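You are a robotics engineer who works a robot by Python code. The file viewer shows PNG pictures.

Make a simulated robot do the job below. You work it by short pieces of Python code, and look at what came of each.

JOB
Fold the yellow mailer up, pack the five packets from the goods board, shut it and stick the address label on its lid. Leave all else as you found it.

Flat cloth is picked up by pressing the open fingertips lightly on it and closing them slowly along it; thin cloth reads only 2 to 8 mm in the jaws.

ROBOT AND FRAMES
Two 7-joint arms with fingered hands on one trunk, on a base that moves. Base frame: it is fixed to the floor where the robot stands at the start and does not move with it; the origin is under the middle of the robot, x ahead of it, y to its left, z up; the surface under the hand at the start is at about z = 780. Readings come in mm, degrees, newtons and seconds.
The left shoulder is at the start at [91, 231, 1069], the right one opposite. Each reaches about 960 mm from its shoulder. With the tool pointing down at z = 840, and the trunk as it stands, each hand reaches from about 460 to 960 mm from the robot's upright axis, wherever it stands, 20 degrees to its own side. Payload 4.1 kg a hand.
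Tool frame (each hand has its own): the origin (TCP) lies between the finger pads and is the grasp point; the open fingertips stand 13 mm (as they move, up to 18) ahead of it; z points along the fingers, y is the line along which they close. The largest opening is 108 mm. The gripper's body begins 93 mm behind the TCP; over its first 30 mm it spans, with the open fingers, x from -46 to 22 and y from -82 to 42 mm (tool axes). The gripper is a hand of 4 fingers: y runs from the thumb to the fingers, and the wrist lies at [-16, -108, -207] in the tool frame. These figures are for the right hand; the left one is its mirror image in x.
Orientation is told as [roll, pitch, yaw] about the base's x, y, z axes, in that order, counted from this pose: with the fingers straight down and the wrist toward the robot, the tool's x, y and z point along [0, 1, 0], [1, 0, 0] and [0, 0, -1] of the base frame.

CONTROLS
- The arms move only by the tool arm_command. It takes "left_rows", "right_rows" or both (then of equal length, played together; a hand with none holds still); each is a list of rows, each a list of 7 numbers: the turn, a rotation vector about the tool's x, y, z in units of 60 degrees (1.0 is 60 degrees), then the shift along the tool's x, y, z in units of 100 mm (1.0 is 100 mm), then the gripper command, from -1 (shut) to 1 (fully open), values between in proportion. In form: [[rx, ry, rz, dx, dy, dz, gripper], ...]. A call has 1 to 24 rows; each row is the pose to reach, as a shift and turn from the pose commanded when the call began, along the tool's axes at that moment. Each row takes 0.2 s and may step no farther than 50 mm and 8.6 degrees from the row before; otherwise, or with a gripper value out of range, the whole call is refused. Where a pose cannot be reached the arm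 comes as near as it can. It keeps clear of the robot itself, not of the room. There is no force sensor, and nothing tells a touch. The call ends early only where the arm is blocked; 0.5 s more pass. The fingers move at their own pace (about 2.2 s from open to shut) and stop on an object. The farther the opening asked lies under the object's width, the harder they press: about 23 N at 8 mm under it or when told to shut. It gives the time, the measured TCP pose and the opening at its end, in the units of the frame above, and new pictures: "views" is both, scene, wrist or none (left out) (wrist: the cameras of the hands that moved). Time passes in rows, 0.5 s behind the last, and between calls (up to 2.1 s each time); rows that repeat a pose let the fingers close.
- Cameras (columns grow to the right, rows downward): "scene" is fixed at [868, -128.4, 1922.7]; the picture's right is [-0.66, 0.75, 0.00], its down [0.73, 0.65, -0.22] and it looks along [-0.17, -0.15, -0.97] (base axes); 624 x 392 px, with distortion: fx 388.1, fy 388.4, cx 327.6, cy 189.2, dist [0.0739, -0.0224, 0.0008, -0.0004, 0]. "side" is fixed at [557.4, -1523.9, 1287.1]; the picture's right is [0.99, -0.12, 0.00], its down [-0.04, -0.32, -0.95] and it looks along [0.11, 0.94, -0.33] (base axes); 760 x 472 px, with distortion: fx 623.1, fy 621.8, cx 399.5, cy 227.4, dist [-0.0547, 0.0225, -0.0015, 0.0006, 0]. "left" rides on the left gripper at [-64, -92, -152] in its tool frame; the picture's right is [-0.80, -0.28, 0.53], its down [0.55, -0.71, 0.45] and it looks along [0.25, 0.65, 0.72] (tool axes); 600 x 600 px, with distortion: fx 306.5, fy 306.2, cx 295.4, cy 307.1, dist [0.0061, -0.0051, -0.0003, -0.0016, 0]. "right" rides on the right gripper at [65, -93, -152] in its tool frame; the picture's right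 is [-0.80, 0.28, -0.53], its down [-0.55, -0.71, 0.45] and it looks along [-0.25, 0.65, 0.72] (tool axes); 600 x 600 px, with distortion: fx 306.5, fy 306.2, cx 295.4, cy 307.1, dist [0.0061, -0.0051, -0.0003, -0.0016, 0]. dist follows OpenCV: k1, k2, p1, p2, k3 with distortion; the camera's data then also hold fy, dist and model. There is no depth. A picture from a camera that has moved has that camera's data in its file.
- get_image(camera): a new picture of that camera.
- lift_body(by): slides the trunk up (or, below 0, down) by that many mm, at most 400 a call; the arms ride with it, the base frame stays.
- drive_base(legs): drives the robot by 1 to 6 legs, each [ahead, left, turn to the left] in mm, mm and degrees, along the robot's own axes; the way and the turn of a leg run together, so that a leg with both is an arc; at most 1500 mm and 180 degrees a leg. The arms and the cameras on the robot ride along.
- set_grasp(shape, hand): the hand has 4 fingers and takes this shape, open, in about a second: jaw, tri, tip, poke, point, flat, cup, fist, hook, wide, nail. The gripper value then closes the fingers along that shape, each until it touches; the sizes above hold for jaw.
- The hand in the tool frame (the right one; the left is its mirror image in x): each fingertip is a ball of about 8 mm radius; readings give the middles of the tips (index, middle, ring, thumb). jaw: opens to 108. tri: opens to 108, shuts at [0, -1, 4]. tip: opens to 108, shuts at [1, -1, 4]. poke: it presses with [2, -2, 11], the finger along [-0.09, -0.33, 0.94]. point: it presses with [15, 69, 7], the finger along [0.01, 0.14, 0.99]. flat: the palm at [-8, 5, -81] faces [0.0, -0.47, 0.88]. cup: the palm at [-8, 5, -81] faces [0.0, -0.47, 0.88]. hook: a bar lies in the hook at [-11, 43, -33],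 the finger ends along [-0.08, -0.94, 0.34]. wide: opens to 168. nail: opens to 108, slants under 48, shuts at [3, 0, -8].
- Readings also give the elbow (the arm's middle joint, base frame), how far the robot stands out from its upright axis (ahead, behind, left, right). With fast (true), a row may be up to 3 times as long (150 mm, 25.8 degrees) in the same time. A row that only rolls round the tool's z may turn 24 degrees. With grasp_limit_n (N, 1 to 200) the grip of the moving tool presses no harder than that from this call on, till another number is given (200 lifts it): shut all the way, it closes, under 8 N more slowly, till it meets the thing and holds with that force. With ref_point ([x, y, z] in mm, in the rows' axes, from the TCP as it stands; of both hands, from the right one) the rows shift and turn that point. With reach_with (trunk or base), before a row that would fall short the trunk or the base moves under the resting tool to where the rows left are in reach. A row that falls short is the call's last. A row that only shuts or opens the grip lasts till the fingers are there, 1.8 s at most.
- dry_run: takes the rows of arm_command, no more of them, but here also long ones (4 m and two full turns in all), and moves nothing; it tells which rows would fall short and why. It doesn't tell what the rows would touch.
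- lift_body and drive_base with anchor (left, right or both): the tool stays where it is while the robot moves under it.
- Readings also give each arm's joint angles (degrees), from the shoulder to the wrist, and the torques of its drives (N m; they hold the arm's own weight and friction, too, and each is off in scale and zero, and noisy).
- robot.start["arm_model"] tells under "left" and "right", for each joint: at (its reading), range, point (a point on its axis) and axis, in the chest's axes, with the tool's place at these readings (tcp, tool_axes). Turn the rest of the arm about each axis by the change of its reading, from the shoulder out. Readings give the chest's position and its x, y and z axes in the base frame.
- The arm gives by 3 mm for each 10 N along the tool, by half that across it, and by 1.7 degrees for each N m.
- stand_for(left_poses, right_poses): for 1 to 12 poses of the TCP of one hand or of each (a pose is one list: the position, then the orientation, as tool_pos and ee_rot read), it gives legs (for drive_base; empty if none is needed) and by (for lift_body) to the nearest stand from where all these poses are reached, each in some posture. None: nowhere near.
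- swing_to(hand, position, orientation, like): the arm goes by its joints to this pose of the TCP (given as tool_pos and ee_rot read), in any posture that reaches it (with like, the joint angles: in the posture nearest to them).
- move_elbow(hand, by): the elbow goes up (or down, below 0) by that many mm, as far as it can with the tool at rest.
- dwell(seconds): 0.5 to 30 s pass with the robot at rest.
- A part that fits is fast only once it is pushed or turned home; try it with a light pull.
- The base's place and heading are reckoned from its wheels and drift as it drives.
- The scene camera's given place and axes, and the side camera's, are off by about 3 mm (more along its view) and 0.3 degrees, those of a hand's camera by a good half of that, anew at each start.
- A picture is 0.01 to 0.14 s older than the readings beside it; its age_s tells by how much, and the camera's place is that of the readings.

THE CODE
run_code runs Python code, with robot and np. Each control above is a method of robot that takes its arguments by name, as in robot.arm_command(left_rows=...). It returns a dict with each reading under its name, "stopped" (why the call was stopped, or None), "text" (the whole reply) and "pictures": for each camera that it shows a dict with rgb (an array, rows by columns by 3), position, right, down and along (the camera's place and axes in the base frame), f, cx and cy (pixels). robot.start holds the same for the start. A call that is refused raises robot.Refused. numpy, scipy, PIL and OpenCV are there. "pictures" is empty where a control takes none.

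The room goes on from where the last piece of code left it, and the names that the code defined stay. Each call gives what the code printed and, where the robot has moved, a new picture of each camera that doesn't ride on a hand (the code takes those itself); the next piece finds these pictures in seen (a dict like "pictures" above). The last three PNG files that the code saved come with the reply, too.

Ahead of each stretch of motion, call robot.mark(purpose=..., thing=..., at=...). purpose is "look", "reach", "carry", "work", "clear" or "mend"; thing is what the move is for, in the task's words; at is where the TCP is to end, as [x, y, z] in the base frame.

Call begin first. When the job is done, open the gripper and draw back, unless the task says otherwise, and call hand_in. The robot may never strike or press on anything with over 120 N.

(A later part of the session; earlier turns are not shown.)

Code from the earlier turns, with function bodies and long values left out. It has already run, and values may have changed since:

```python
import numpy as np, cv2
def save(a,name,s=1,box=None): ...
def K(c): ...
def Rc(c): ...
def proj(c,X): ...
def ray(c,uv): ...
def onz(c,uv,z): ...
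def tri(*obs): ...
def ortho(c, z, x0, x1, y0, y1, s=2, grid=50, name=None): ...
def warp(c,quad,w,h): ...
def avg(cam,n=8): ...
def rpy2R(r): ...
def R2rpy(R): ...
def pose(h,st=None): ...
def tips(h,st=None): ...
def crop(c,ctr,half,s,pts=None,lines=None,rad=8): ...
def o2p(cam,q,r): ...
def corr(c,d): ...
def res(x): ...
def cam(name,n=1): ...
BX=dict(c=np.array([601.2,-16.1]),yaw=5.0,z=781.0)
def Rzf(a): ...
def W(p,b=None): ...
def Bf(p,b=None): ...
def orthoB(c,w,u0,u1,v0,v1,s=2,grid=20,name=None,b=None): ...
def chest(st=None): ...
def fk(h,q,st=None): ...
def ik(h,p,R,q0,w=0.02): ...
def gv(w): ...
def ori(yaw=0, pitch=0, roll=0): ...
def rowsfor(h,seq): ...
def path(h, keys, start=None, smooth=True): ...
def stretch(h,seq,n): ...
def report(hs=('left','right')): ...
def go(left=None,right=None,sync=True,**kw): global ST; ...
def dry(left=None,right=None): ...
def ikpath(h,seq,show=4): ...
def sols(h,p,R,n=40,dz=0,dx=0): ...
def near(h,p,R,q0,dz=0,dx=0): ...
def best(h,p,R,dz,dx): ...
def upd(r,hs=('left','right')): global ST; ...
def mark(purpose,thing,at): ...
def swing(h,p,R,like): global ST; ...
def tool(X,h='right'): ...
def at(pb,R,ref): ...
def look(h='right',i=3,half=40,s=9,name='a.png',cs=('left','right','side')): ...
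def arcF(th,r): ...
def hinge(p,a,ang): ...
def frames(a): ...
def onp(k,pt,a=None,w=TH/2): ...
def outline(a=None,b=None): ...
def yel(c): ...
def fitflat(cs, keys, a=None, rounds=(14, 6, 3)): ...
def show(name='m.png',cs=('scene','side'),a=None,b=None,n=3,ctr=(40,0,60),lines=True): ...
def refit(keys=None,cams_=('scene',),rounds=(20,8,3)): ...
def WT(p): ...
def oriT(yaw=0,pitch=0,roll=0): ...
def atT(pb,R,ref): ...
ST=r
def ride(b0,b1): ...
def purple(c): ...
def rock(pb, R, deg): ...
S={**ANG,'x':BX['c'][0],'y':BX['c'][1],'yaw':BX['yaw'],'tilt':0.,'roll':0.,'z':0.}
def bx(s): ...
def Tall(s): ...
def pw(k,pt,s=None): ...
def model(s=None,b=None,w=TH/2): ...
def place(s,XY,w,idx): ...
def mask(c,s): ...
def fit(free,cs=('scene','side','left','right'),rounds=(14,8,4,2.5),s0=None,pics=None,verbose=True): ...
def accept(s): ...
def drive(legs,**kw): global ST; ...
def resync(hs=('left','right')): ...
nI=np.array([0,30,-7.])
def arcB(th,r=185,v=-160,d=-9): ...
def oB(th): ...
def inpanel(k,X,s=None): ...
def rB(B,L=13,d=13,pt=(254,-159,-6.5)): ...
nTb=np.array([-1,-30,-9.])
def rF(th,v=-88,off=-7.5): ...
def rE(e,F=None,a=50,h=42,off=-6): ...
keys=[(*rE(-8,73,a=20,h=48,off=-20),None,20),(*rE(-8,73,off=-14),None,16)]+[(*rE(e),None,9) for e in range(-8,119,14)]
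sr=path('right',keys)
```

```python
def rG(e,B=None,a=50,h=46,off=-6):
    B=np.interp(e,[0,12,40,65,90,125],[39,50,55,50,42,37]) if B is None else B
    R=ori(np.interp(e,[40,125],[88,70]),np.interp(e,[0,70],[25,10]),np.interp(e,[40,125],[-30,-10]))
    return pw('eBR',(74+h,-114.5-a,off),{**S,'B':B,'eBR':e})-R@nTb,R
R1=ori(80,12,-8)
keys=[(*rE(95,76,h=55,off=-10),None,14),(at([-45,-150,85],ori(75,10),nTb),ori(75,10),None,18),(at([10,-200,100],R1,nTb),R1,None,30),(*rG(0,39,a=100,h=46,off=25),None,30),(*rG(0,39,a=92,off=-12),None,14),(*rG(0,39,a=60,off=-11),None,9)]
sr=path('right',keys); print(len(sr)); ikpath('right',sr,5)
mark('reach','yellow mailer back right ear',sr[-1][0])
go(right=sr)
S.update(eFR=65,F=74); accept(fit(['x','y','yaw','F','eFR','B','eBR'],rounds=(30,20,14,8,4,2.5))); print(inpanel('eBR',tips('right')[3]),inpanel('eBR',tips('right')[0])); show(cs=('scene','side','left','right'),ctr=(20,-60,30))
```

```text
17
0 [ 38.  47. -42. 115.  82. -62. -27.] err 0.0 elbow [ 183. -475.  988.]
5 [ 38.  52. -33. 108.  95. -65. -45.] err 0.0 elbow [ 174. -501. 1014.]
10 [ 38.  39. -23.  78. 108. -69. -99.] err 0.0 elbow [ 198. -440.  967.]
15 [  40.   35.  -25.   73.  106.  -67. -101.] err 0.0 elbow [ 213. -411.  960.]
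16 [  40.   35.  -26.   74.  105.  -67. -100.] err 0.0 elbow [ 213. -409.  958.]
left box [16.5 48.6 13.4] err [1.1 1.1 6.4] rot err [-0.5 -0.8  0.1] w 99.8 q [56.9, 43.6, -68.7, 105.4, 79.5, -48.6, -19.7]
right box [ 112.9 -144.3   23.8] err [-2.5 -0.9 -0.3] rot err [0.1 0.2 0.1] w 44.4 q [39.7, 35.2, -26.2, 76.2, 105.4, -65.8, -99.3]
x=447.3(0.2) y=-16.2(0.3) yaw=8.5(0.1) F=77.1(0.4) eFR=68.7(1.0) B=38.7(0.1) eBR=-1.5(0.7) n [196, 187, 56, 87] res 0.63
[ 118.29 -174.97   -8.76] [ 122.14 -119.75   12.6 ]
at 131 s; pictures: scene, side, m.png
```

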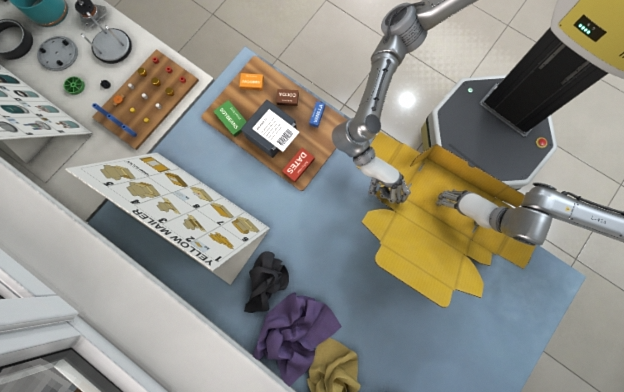

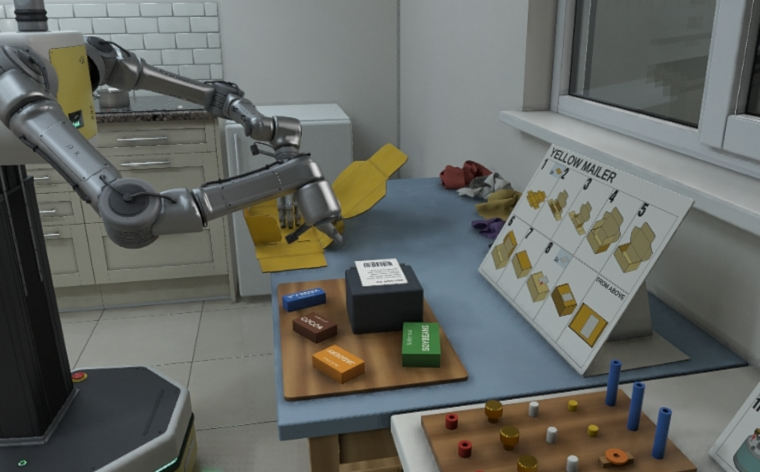

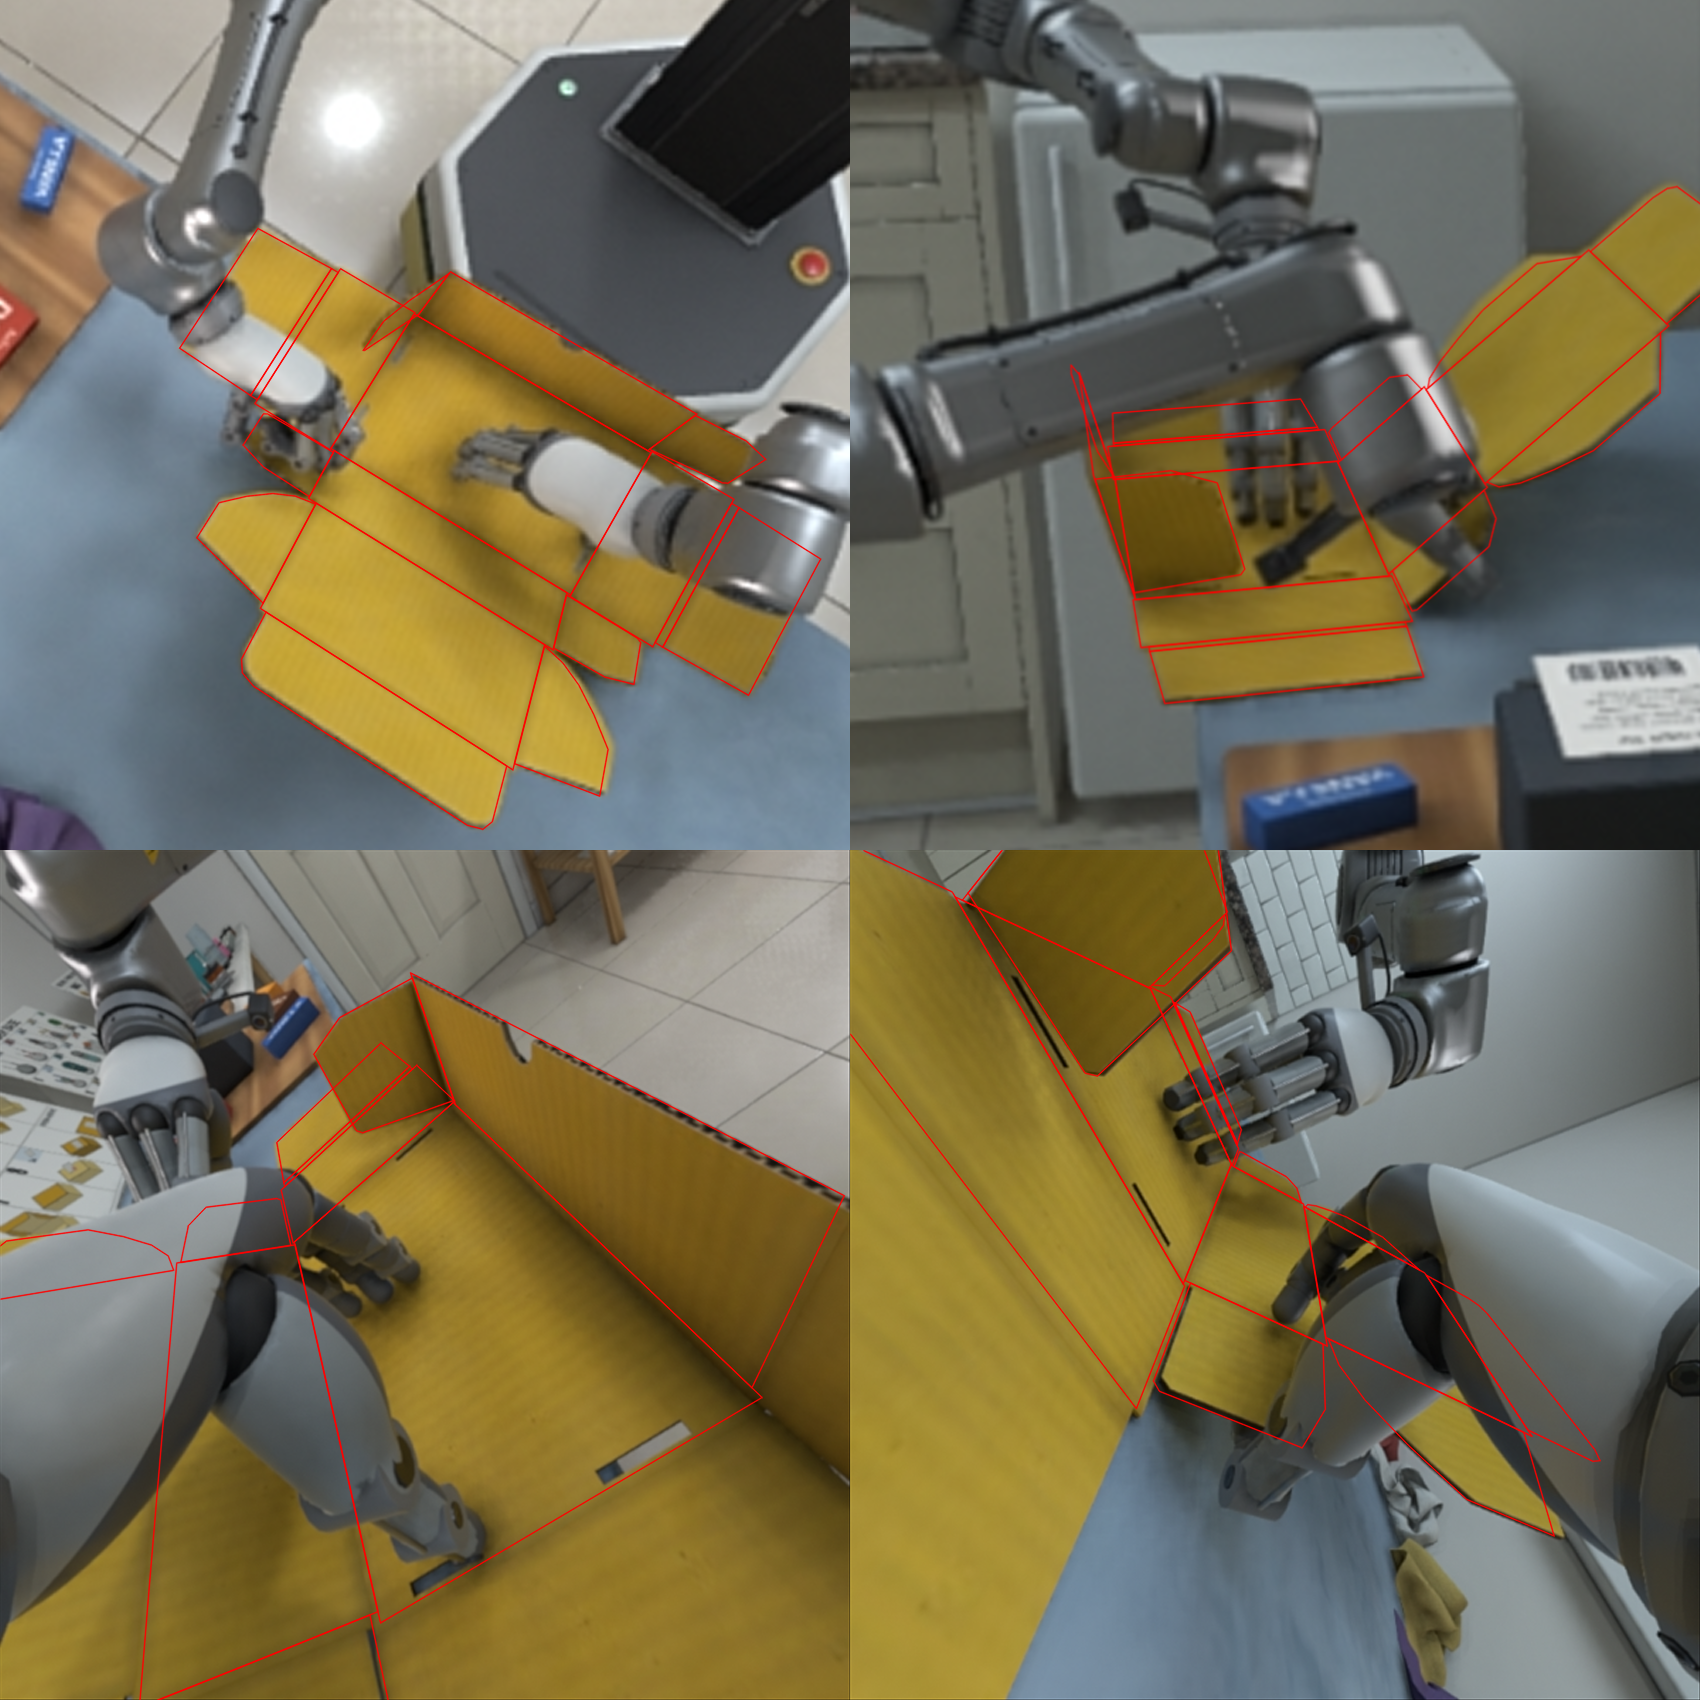

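```python
keys=[(*rG(e,a=np.interp(e,[0,30],[58,50]),off=-7),None,9) for e in (0,6,12,24,40,55,70,85,100,115,128)]
sr=path('right',keys); print(len(sr))
for p,R,g in sr[-8::2]: print(Bf(p+R@nTb).round(0),Bf(p+R@nI).round(0))
mark('work','yellow mailer back right ear',sr[-1][0])
go(right=sr)
S.update(eBR=125,B=38); accept(fit(['x','y','yaw','F','eFR','B','eBR'],rounds=(30,20,14,8,4,2.5))); print(inpanel('eBR',tips('right')[3])); show(cs=('scene','side','left','right'),ctr=(20,-60,30))
```

```text
14
[  73. -148.   60.] [ 73. -89.  70.]
[  73. -131.   67.] [ 80. -72.  75.]
[  76. -114.   70.] [ 88. -56.  77.]
[ 81. -98.  67.] [ 97. -41.  75.]
left box [17.3 48.9 13.5] err [1.1 1.1 6.5] rot err [-0.6 -0.8  0.1] w 100.1 q [56.9, 43.6, -68.7, 105.4, 79.6, -48.5, -19.7]
right box [ 91.9 -59.9  61.5] err [-2.4  0.8  1. ] rot err [ 0.1  0.2 -0. ] w 43.7 q [44.4, 35.2, -40.4, 98.3, 71.2, -59.7, -32.1]
x=447.4(0.2) y=-16.7(0.3) yaw=8.5(0.1) F=77.0(0.4) eFR=68.7(1.6) B=38.2(0.1) eBR=83.6(1.7) n [232, 224, 50, 80] res 0.55
[ 120.57 -157.38   33.22]
at 136 s; pictures: scene, side, m.png
```

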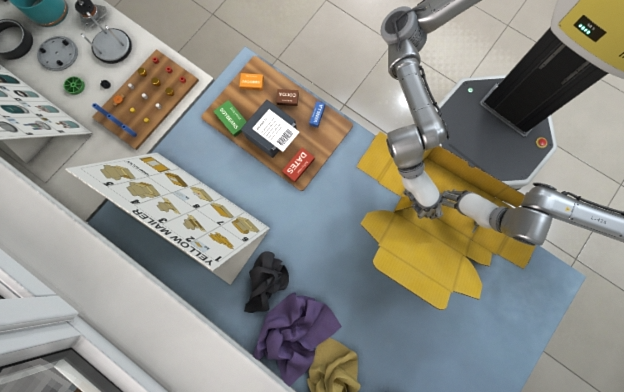

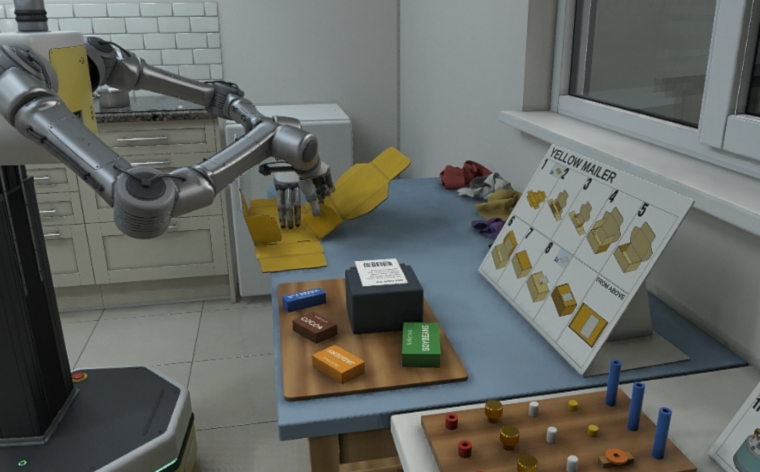

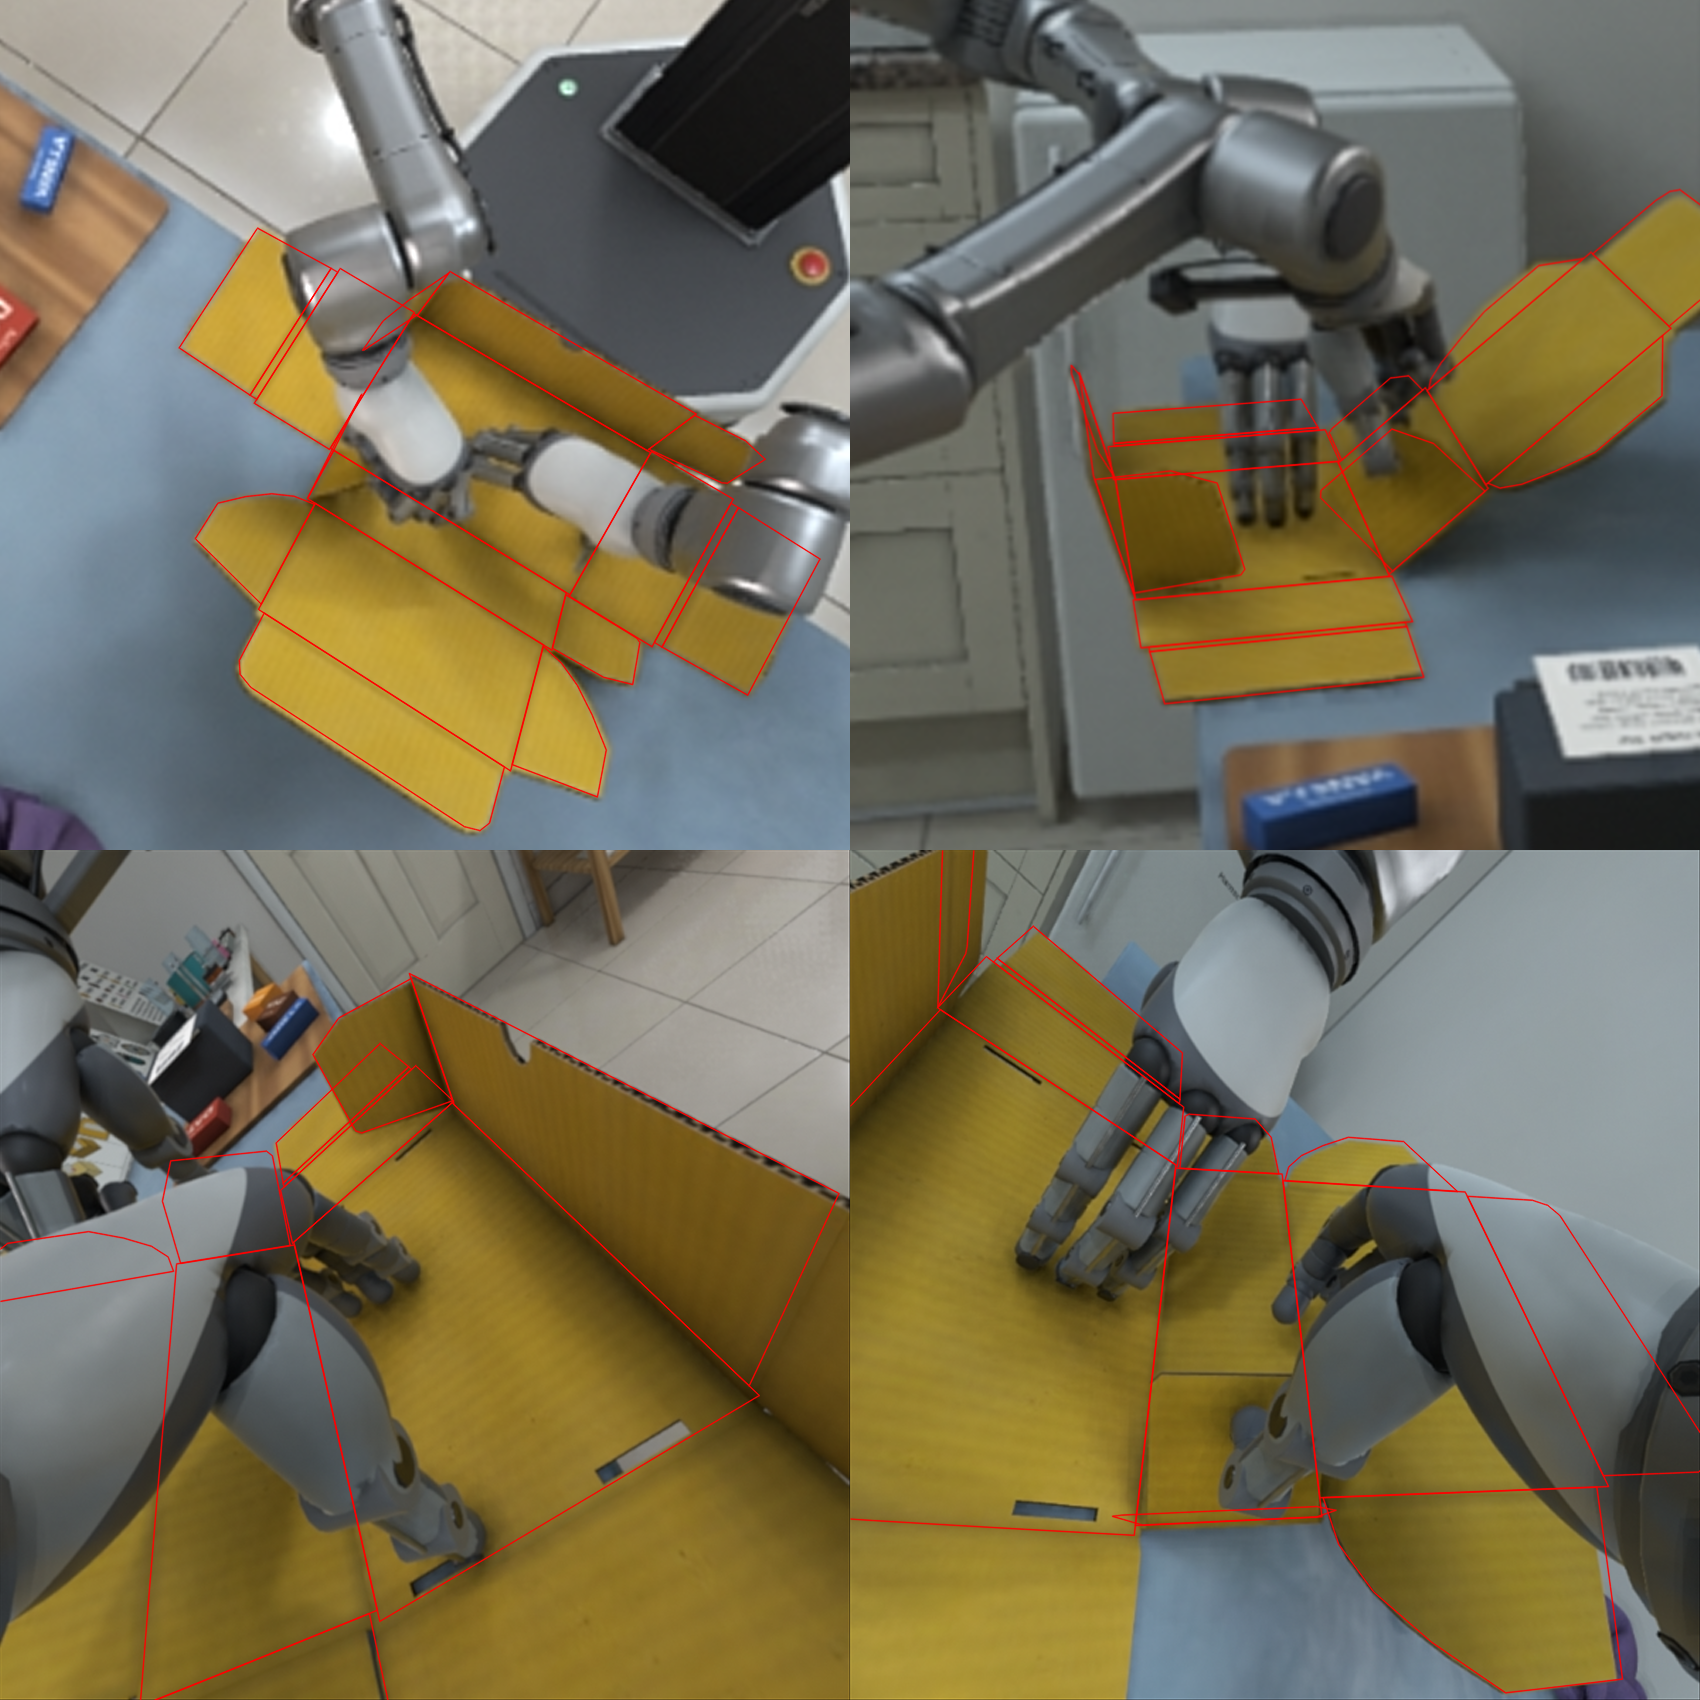

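```python
R1=ori(70,14,-5); Ru=ori(55,27)
keys=[(at([72,-122,82],R1,nTb),R1,None,14),(at([62,-150,106],R1,nTb),R1,None,18),(at([20,-235,104],ori(65,20),nTb),ori(65,20),None,35),(at([-70,-292,40],Ru,nTb),Ru,None,35),(at([-79,-292,-12],Ru,nTb),Ru,None,13),(at([-61,-268,-12],Ru,nTb),Ru,None,7)]
sr=path('right',keys); print(len(sr)); ikpath('right',sr,4)
mark('reach','yellow mailer right side wall',sr[-1][0])
go(right=sr); print(Bf(tips('right')))
S.update(eBR=70); accept(fit(['x','y','yaw','F','eFR','B','eBR','oR'],rounds=(20,14,8,4,2.5))); show(cs=('scene','side','left','right'),ctr=(0,-120,30))
```

```text
20
0 [ 44.  36. -39.  97.  76. -60. -35.] err 0.0 elbow [ 229. -410.  977.]
4 [ 43.  42. -33.  99.  86. -64. -38.] err 0.0 elbow [ 215. -446.  994.]
8 [ 26.  52. -19. 104.  98. -60. -44.] err 0.0 elbow [ 116. -518.  978.]
12 [  9.  53. -11. 107. 101. -53. -52.] err 0.0 elbow [  24. -535.  949.]
16 [  9.  50. -13. 105. 100. -52. -56.] err 0.0 elbow [  23. -523.  934.]
19 [ 11.  49. -15. 105.  98. -51. -53.] err 0.0 elbow [  34. -516.  929.]
left box [17.1 48.9 13.3] err [1.  0.6 6.3] rot err [-0.4 -0.8  0.1] w 99.7 q [56.9, 43.5, -68.7, 105.2, 79.6, -48.6, -19.8]
right box [ -45.7 -244.    -7.3] err [-1.5 -1.8 -0.9] rot err [-0.1  0.1  0.4] w 44.7 q [10.8, 50.2, -16.0, 105.8, 98.2, -50.3, -53.1]
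[[ -32.78 -224.72   12.42]
 [ -53.14 -270.45   35.33]
 [ -42.52 -287.46   42.37]
 [ -62.09 -269.9   -12.76]]
x=447.4(0.2) y=-16.2(0.3) yaw=8.5(0.0) F=76.0(0.3) eFR=68.9(1.7) B=36.1(0.0) eBR=66.3(1.3) oR=-0.2(0.1) n [222, 200, 63, 197] res 0.46
at 142 s; pictures: scene, side, m.png
```

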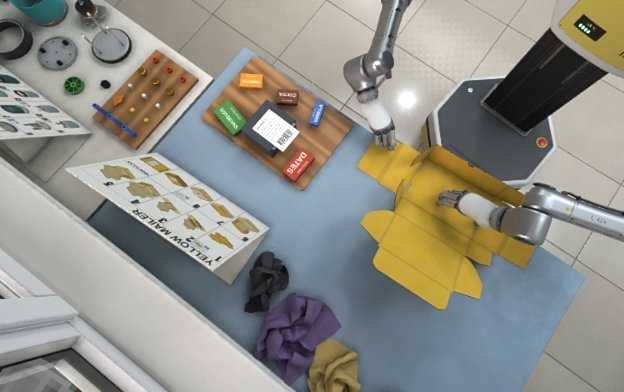

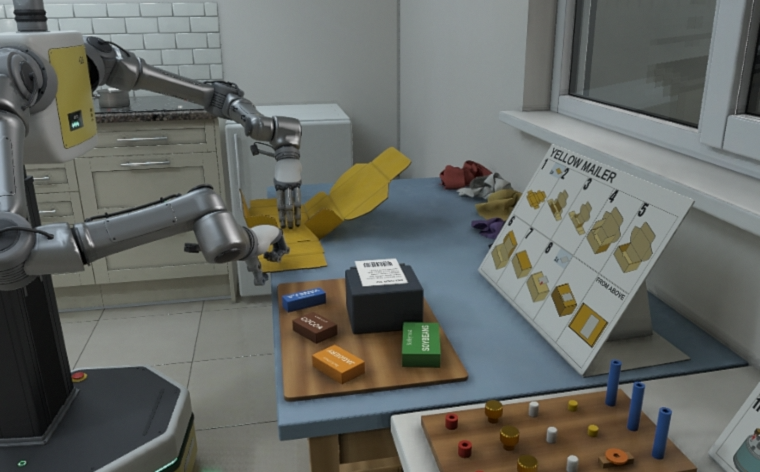

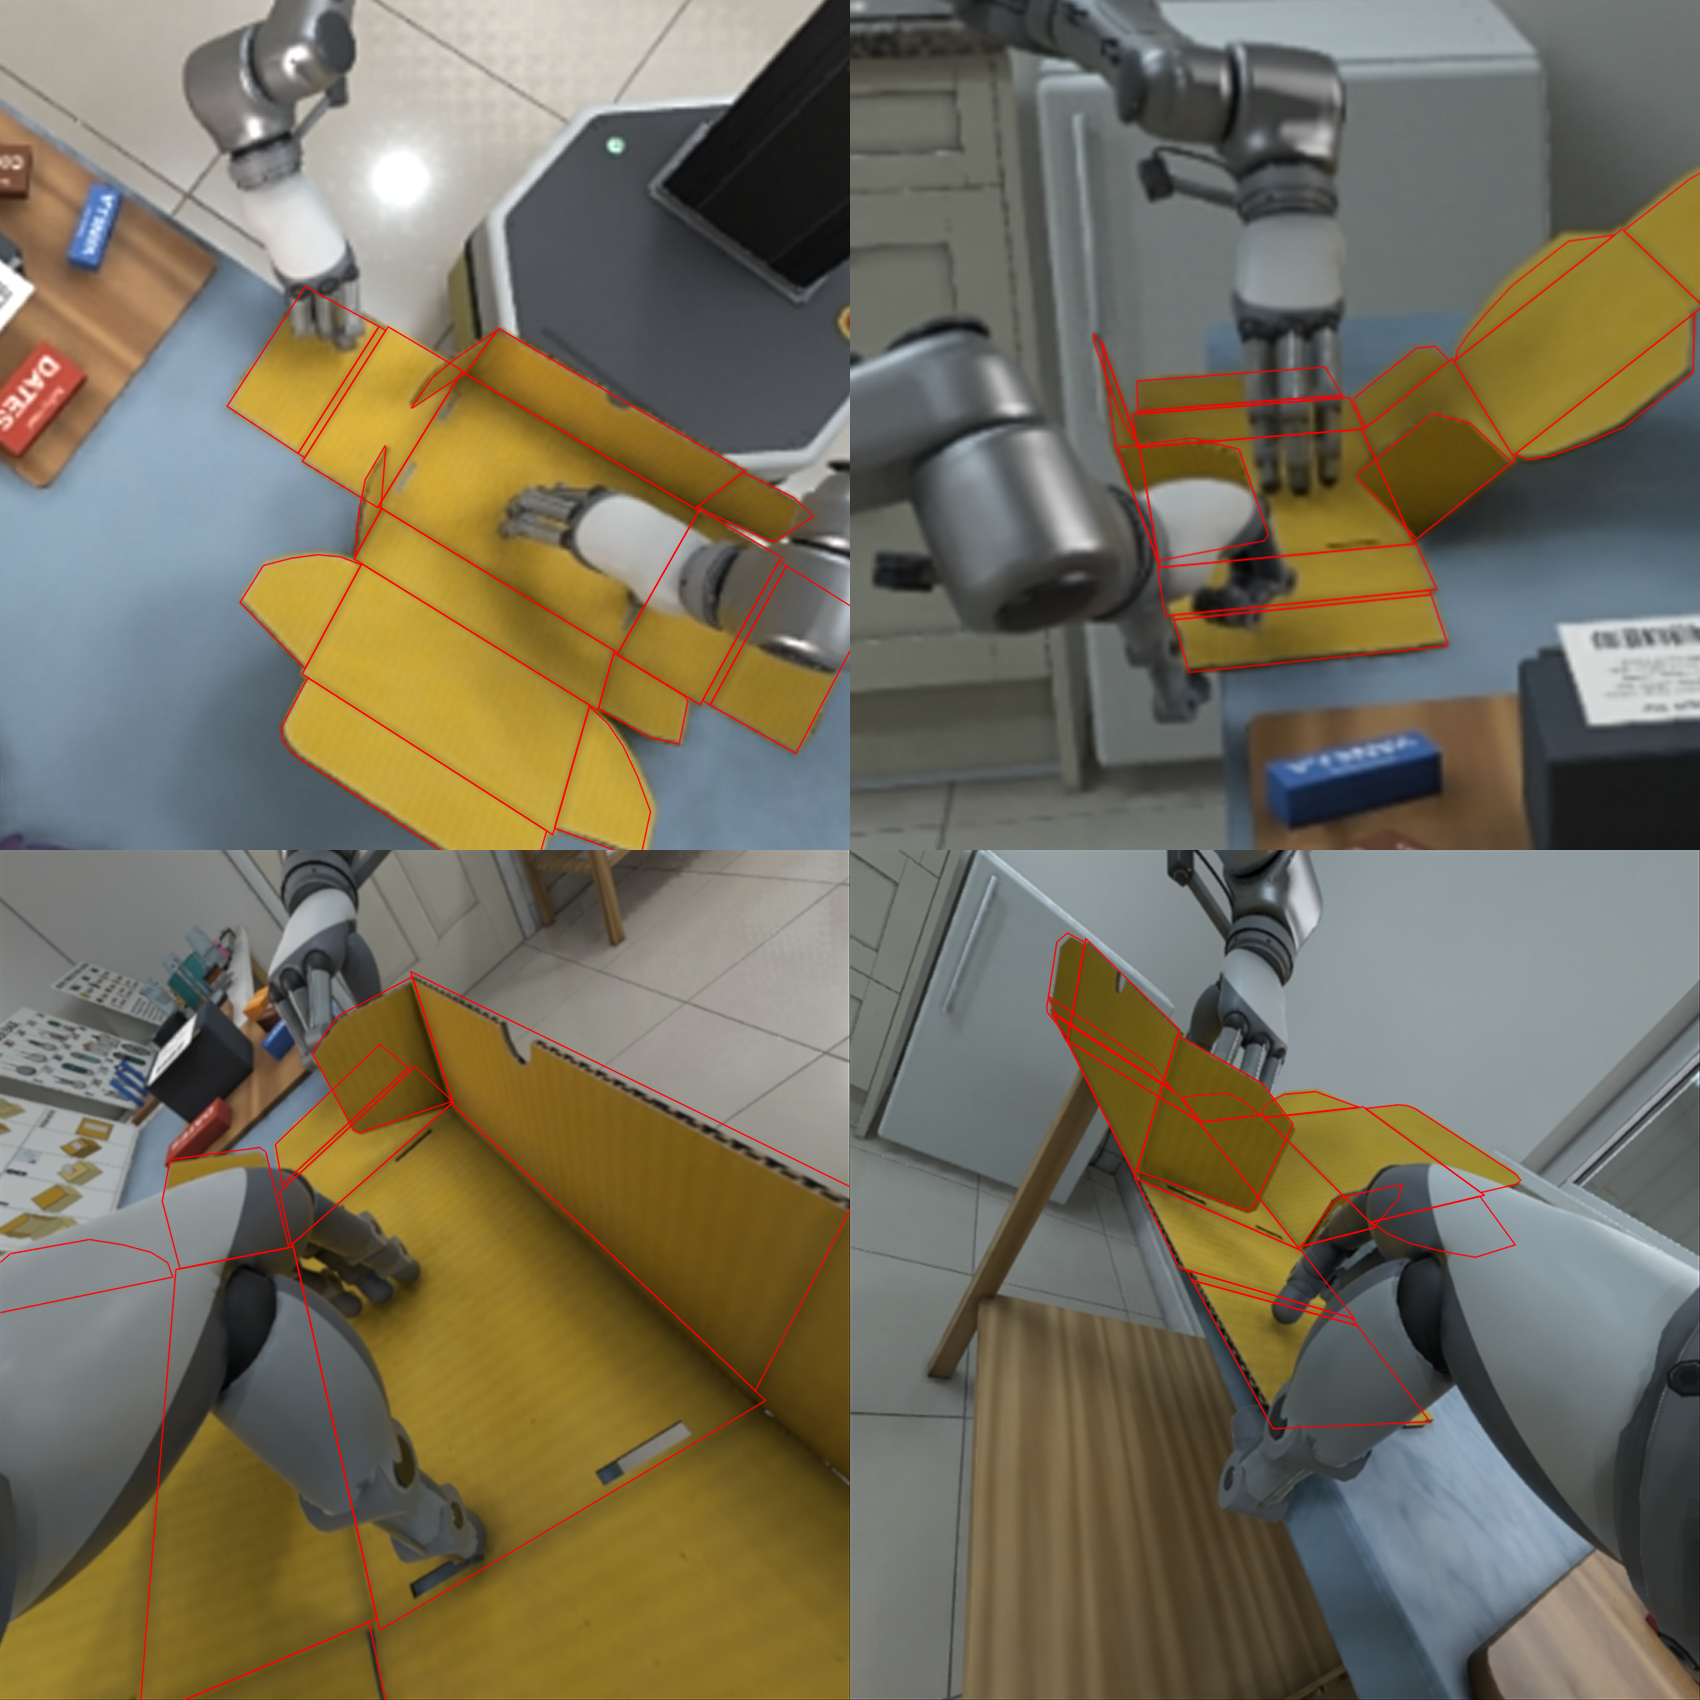

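```python
def rS(O,p=None,u=None,off=-6,v=None):
    p=np.interp(O,[0,15],[0,7]) if p is None else p
    u=np.interp(O,[6,35],[-60,-25]) if u is None else u
    v=np.interp(O,[6,35],[-268,-262]) if v is None else v
    R=ori(np.interp(O,[6,50],[55,85]),np.interp(O,[0,80],[27,8]))
    return pw('iR',(u,v,off),{**S,'oR':O,'sR':p,'iR':p})-R@nTb,R
sr=path('right',[(*rS(O),None,12) for O in (0,3,6,10,15,22,30,40,50,60,70,80,88)]); print(len(sr)); ikpath('right',sr,5)
mark('work','yellow mailer right side wall',sr[-1][0])
go(right=sr)
S.update(oR=88,sR=7,iR=7,eFR=90,eBR=90); accept(fit(['x','y','yaw','F','B','oR','sR','iR'],rounds=(30,20,14,8,4,2.5))); print(inpanel('iR',tips('right')[3])); show(cs=('scene','side','left','right'),ctr=(0,-80,50))
```

```text
21
0 [ 12.  51. -16. 107.  97. -50. -51.] err 0.0 elbow [  38. -525.  938.]
5 [ 20.  53. -18. 108. 100. -59. -47.] err 0.0 elbow [  83. -531.  968.]
10 [ 33.  52. -23. 104. 104. -72. -50.] err 0.0 elbow [ 153. -510.  997.]
15 [ 41.  50. -28. 108. 101. -76. -43.] err 0.0 elbow [ 191. -490. 1015.]
20 [ 45.  45. -34. 112.  94. -75. -33.] err 0.0 elbow [ 219. -462. 1016.]
left box [17.1 48.8 13.5] err [1.1 0.9 6.5] rot err [-0.5 -0.7  0.1] w 99.6 q [56.9, 43.6, -68.7, 105.4, 79.6, -48.5, -19.7]
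right box [-24.9 -84.7 140.6] err [-1.6 -0.9  0.1] rot err [ 0.  -0.   0.1] w 44.2 q [45.6, 46.7, -34.3, 113.4, 94.7, -74.5, -32.7]
x=448.0(0.2) y=-16.3(0.2) yaw=8.5(0.1) F=71.6(0.2) B=36.4(0.1) oR=86.7(0.3) sR=12.6(4.2) iR=7.7(4.4) n [264, 250, 57, 160] res 0.54
[ -26.94 -261.58  -10.59]
at 149 s; pictures: scene, side, m.png
```

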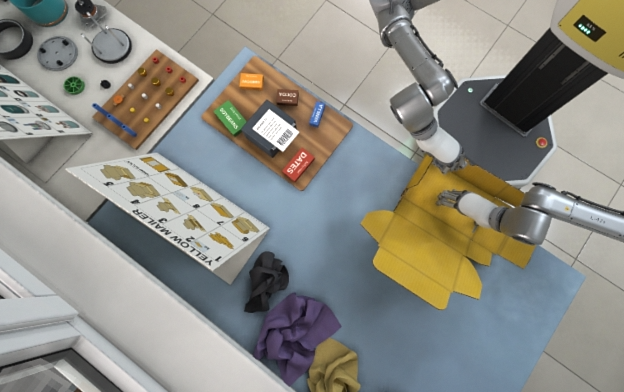

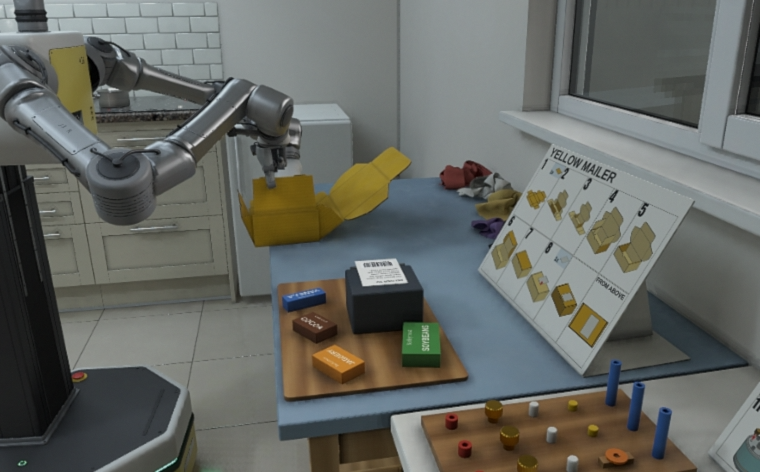

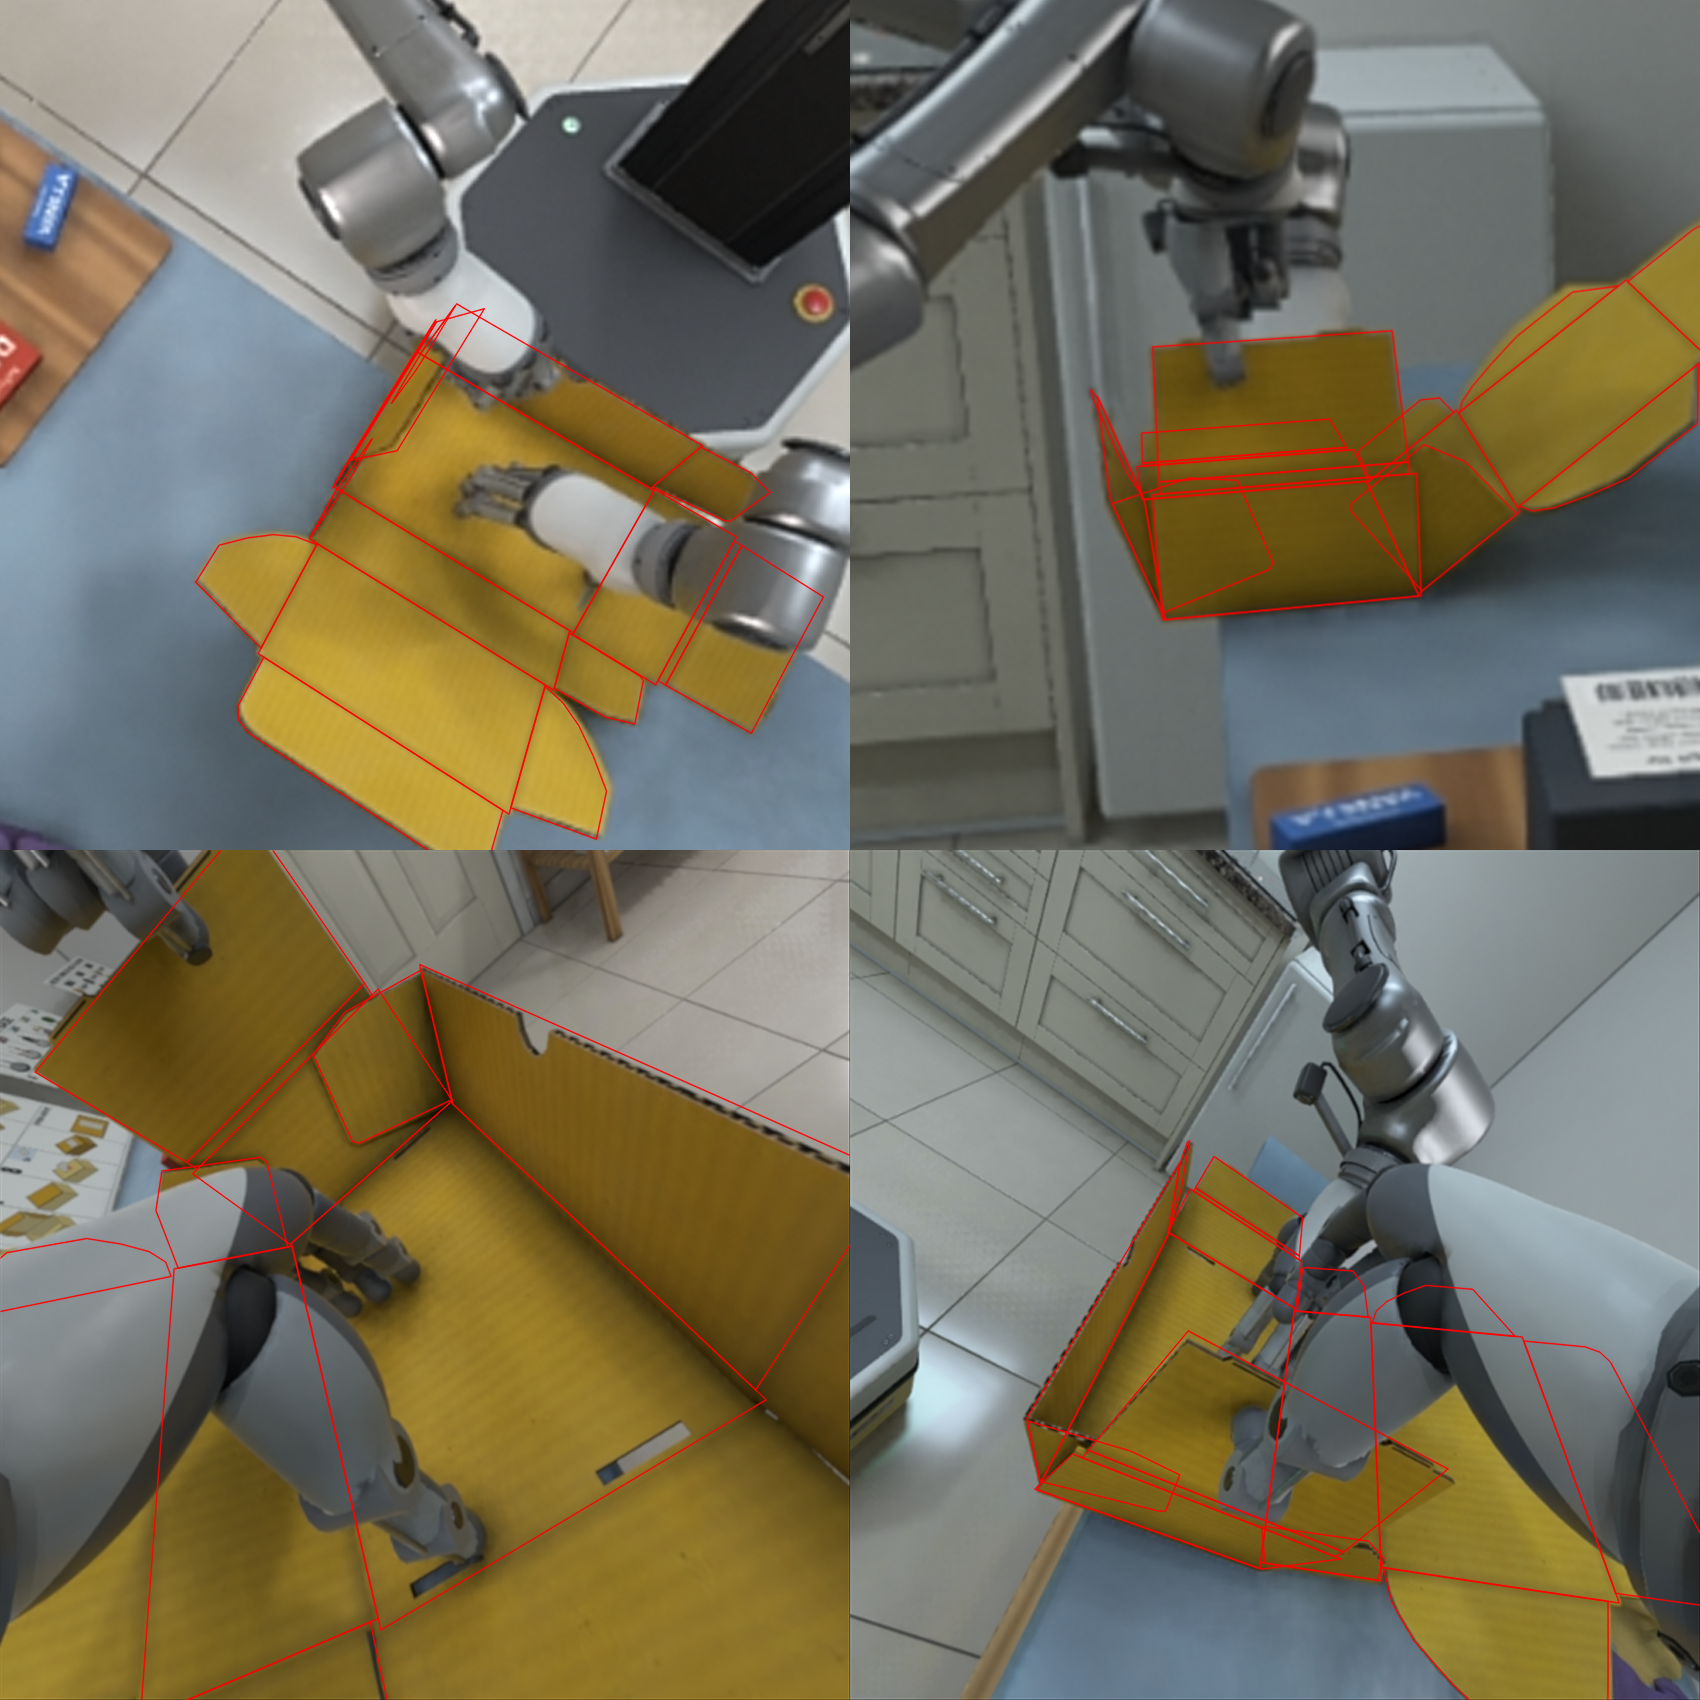

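```python
keys=[(*rS(O,p=4),None,14) for O in (80,70,60)]
p,R=rS(60,p=4); keys+=[(p+Rzf(BX['yaw'])@[0,-12,50],R,None,18)]
sr=path('right',keys); mark('clear','yellow mailer right side wall',sr[-1][0])
go(right=sr)
S.update(oR=60,sR=2,iR=2); accept(fit(['x','y','yaw','F','B','oR','sR','iR'],rounds=(40,30,20,14,8,4,2.5))); show(cs=('scene','side','left','right'),ctr=(0,-80,50))
```

```text
left box [16.5 48.5 13.3] err [1.1 0.5 6.3] rot err [-0.3 -0.7  0. ] w 99.9 q [57.0, 43.6, -68.7, 105.4, 79.5, -48.6, -19.6]
right box [ -25.8 -171.2  176. ] err [-2.5 -1.6  1.1] rot err [-0.1  0.2  0.2] w 44.1 q [42.8, 54.1, -24.8, 107.8, 107.9, -78.7, -43.4]
x=448.0(0.2) y=-17.0(0.3) yaw=8.5(0.1) F=71.5(0.2) B=36.3(0.1) oR=43.9(0.7) sR=9.4(7.9) iR=-10.2(8.0) n [212, 242, 68, 156] res 0.57
at 154 s; pictures: scene, side, m.png
```

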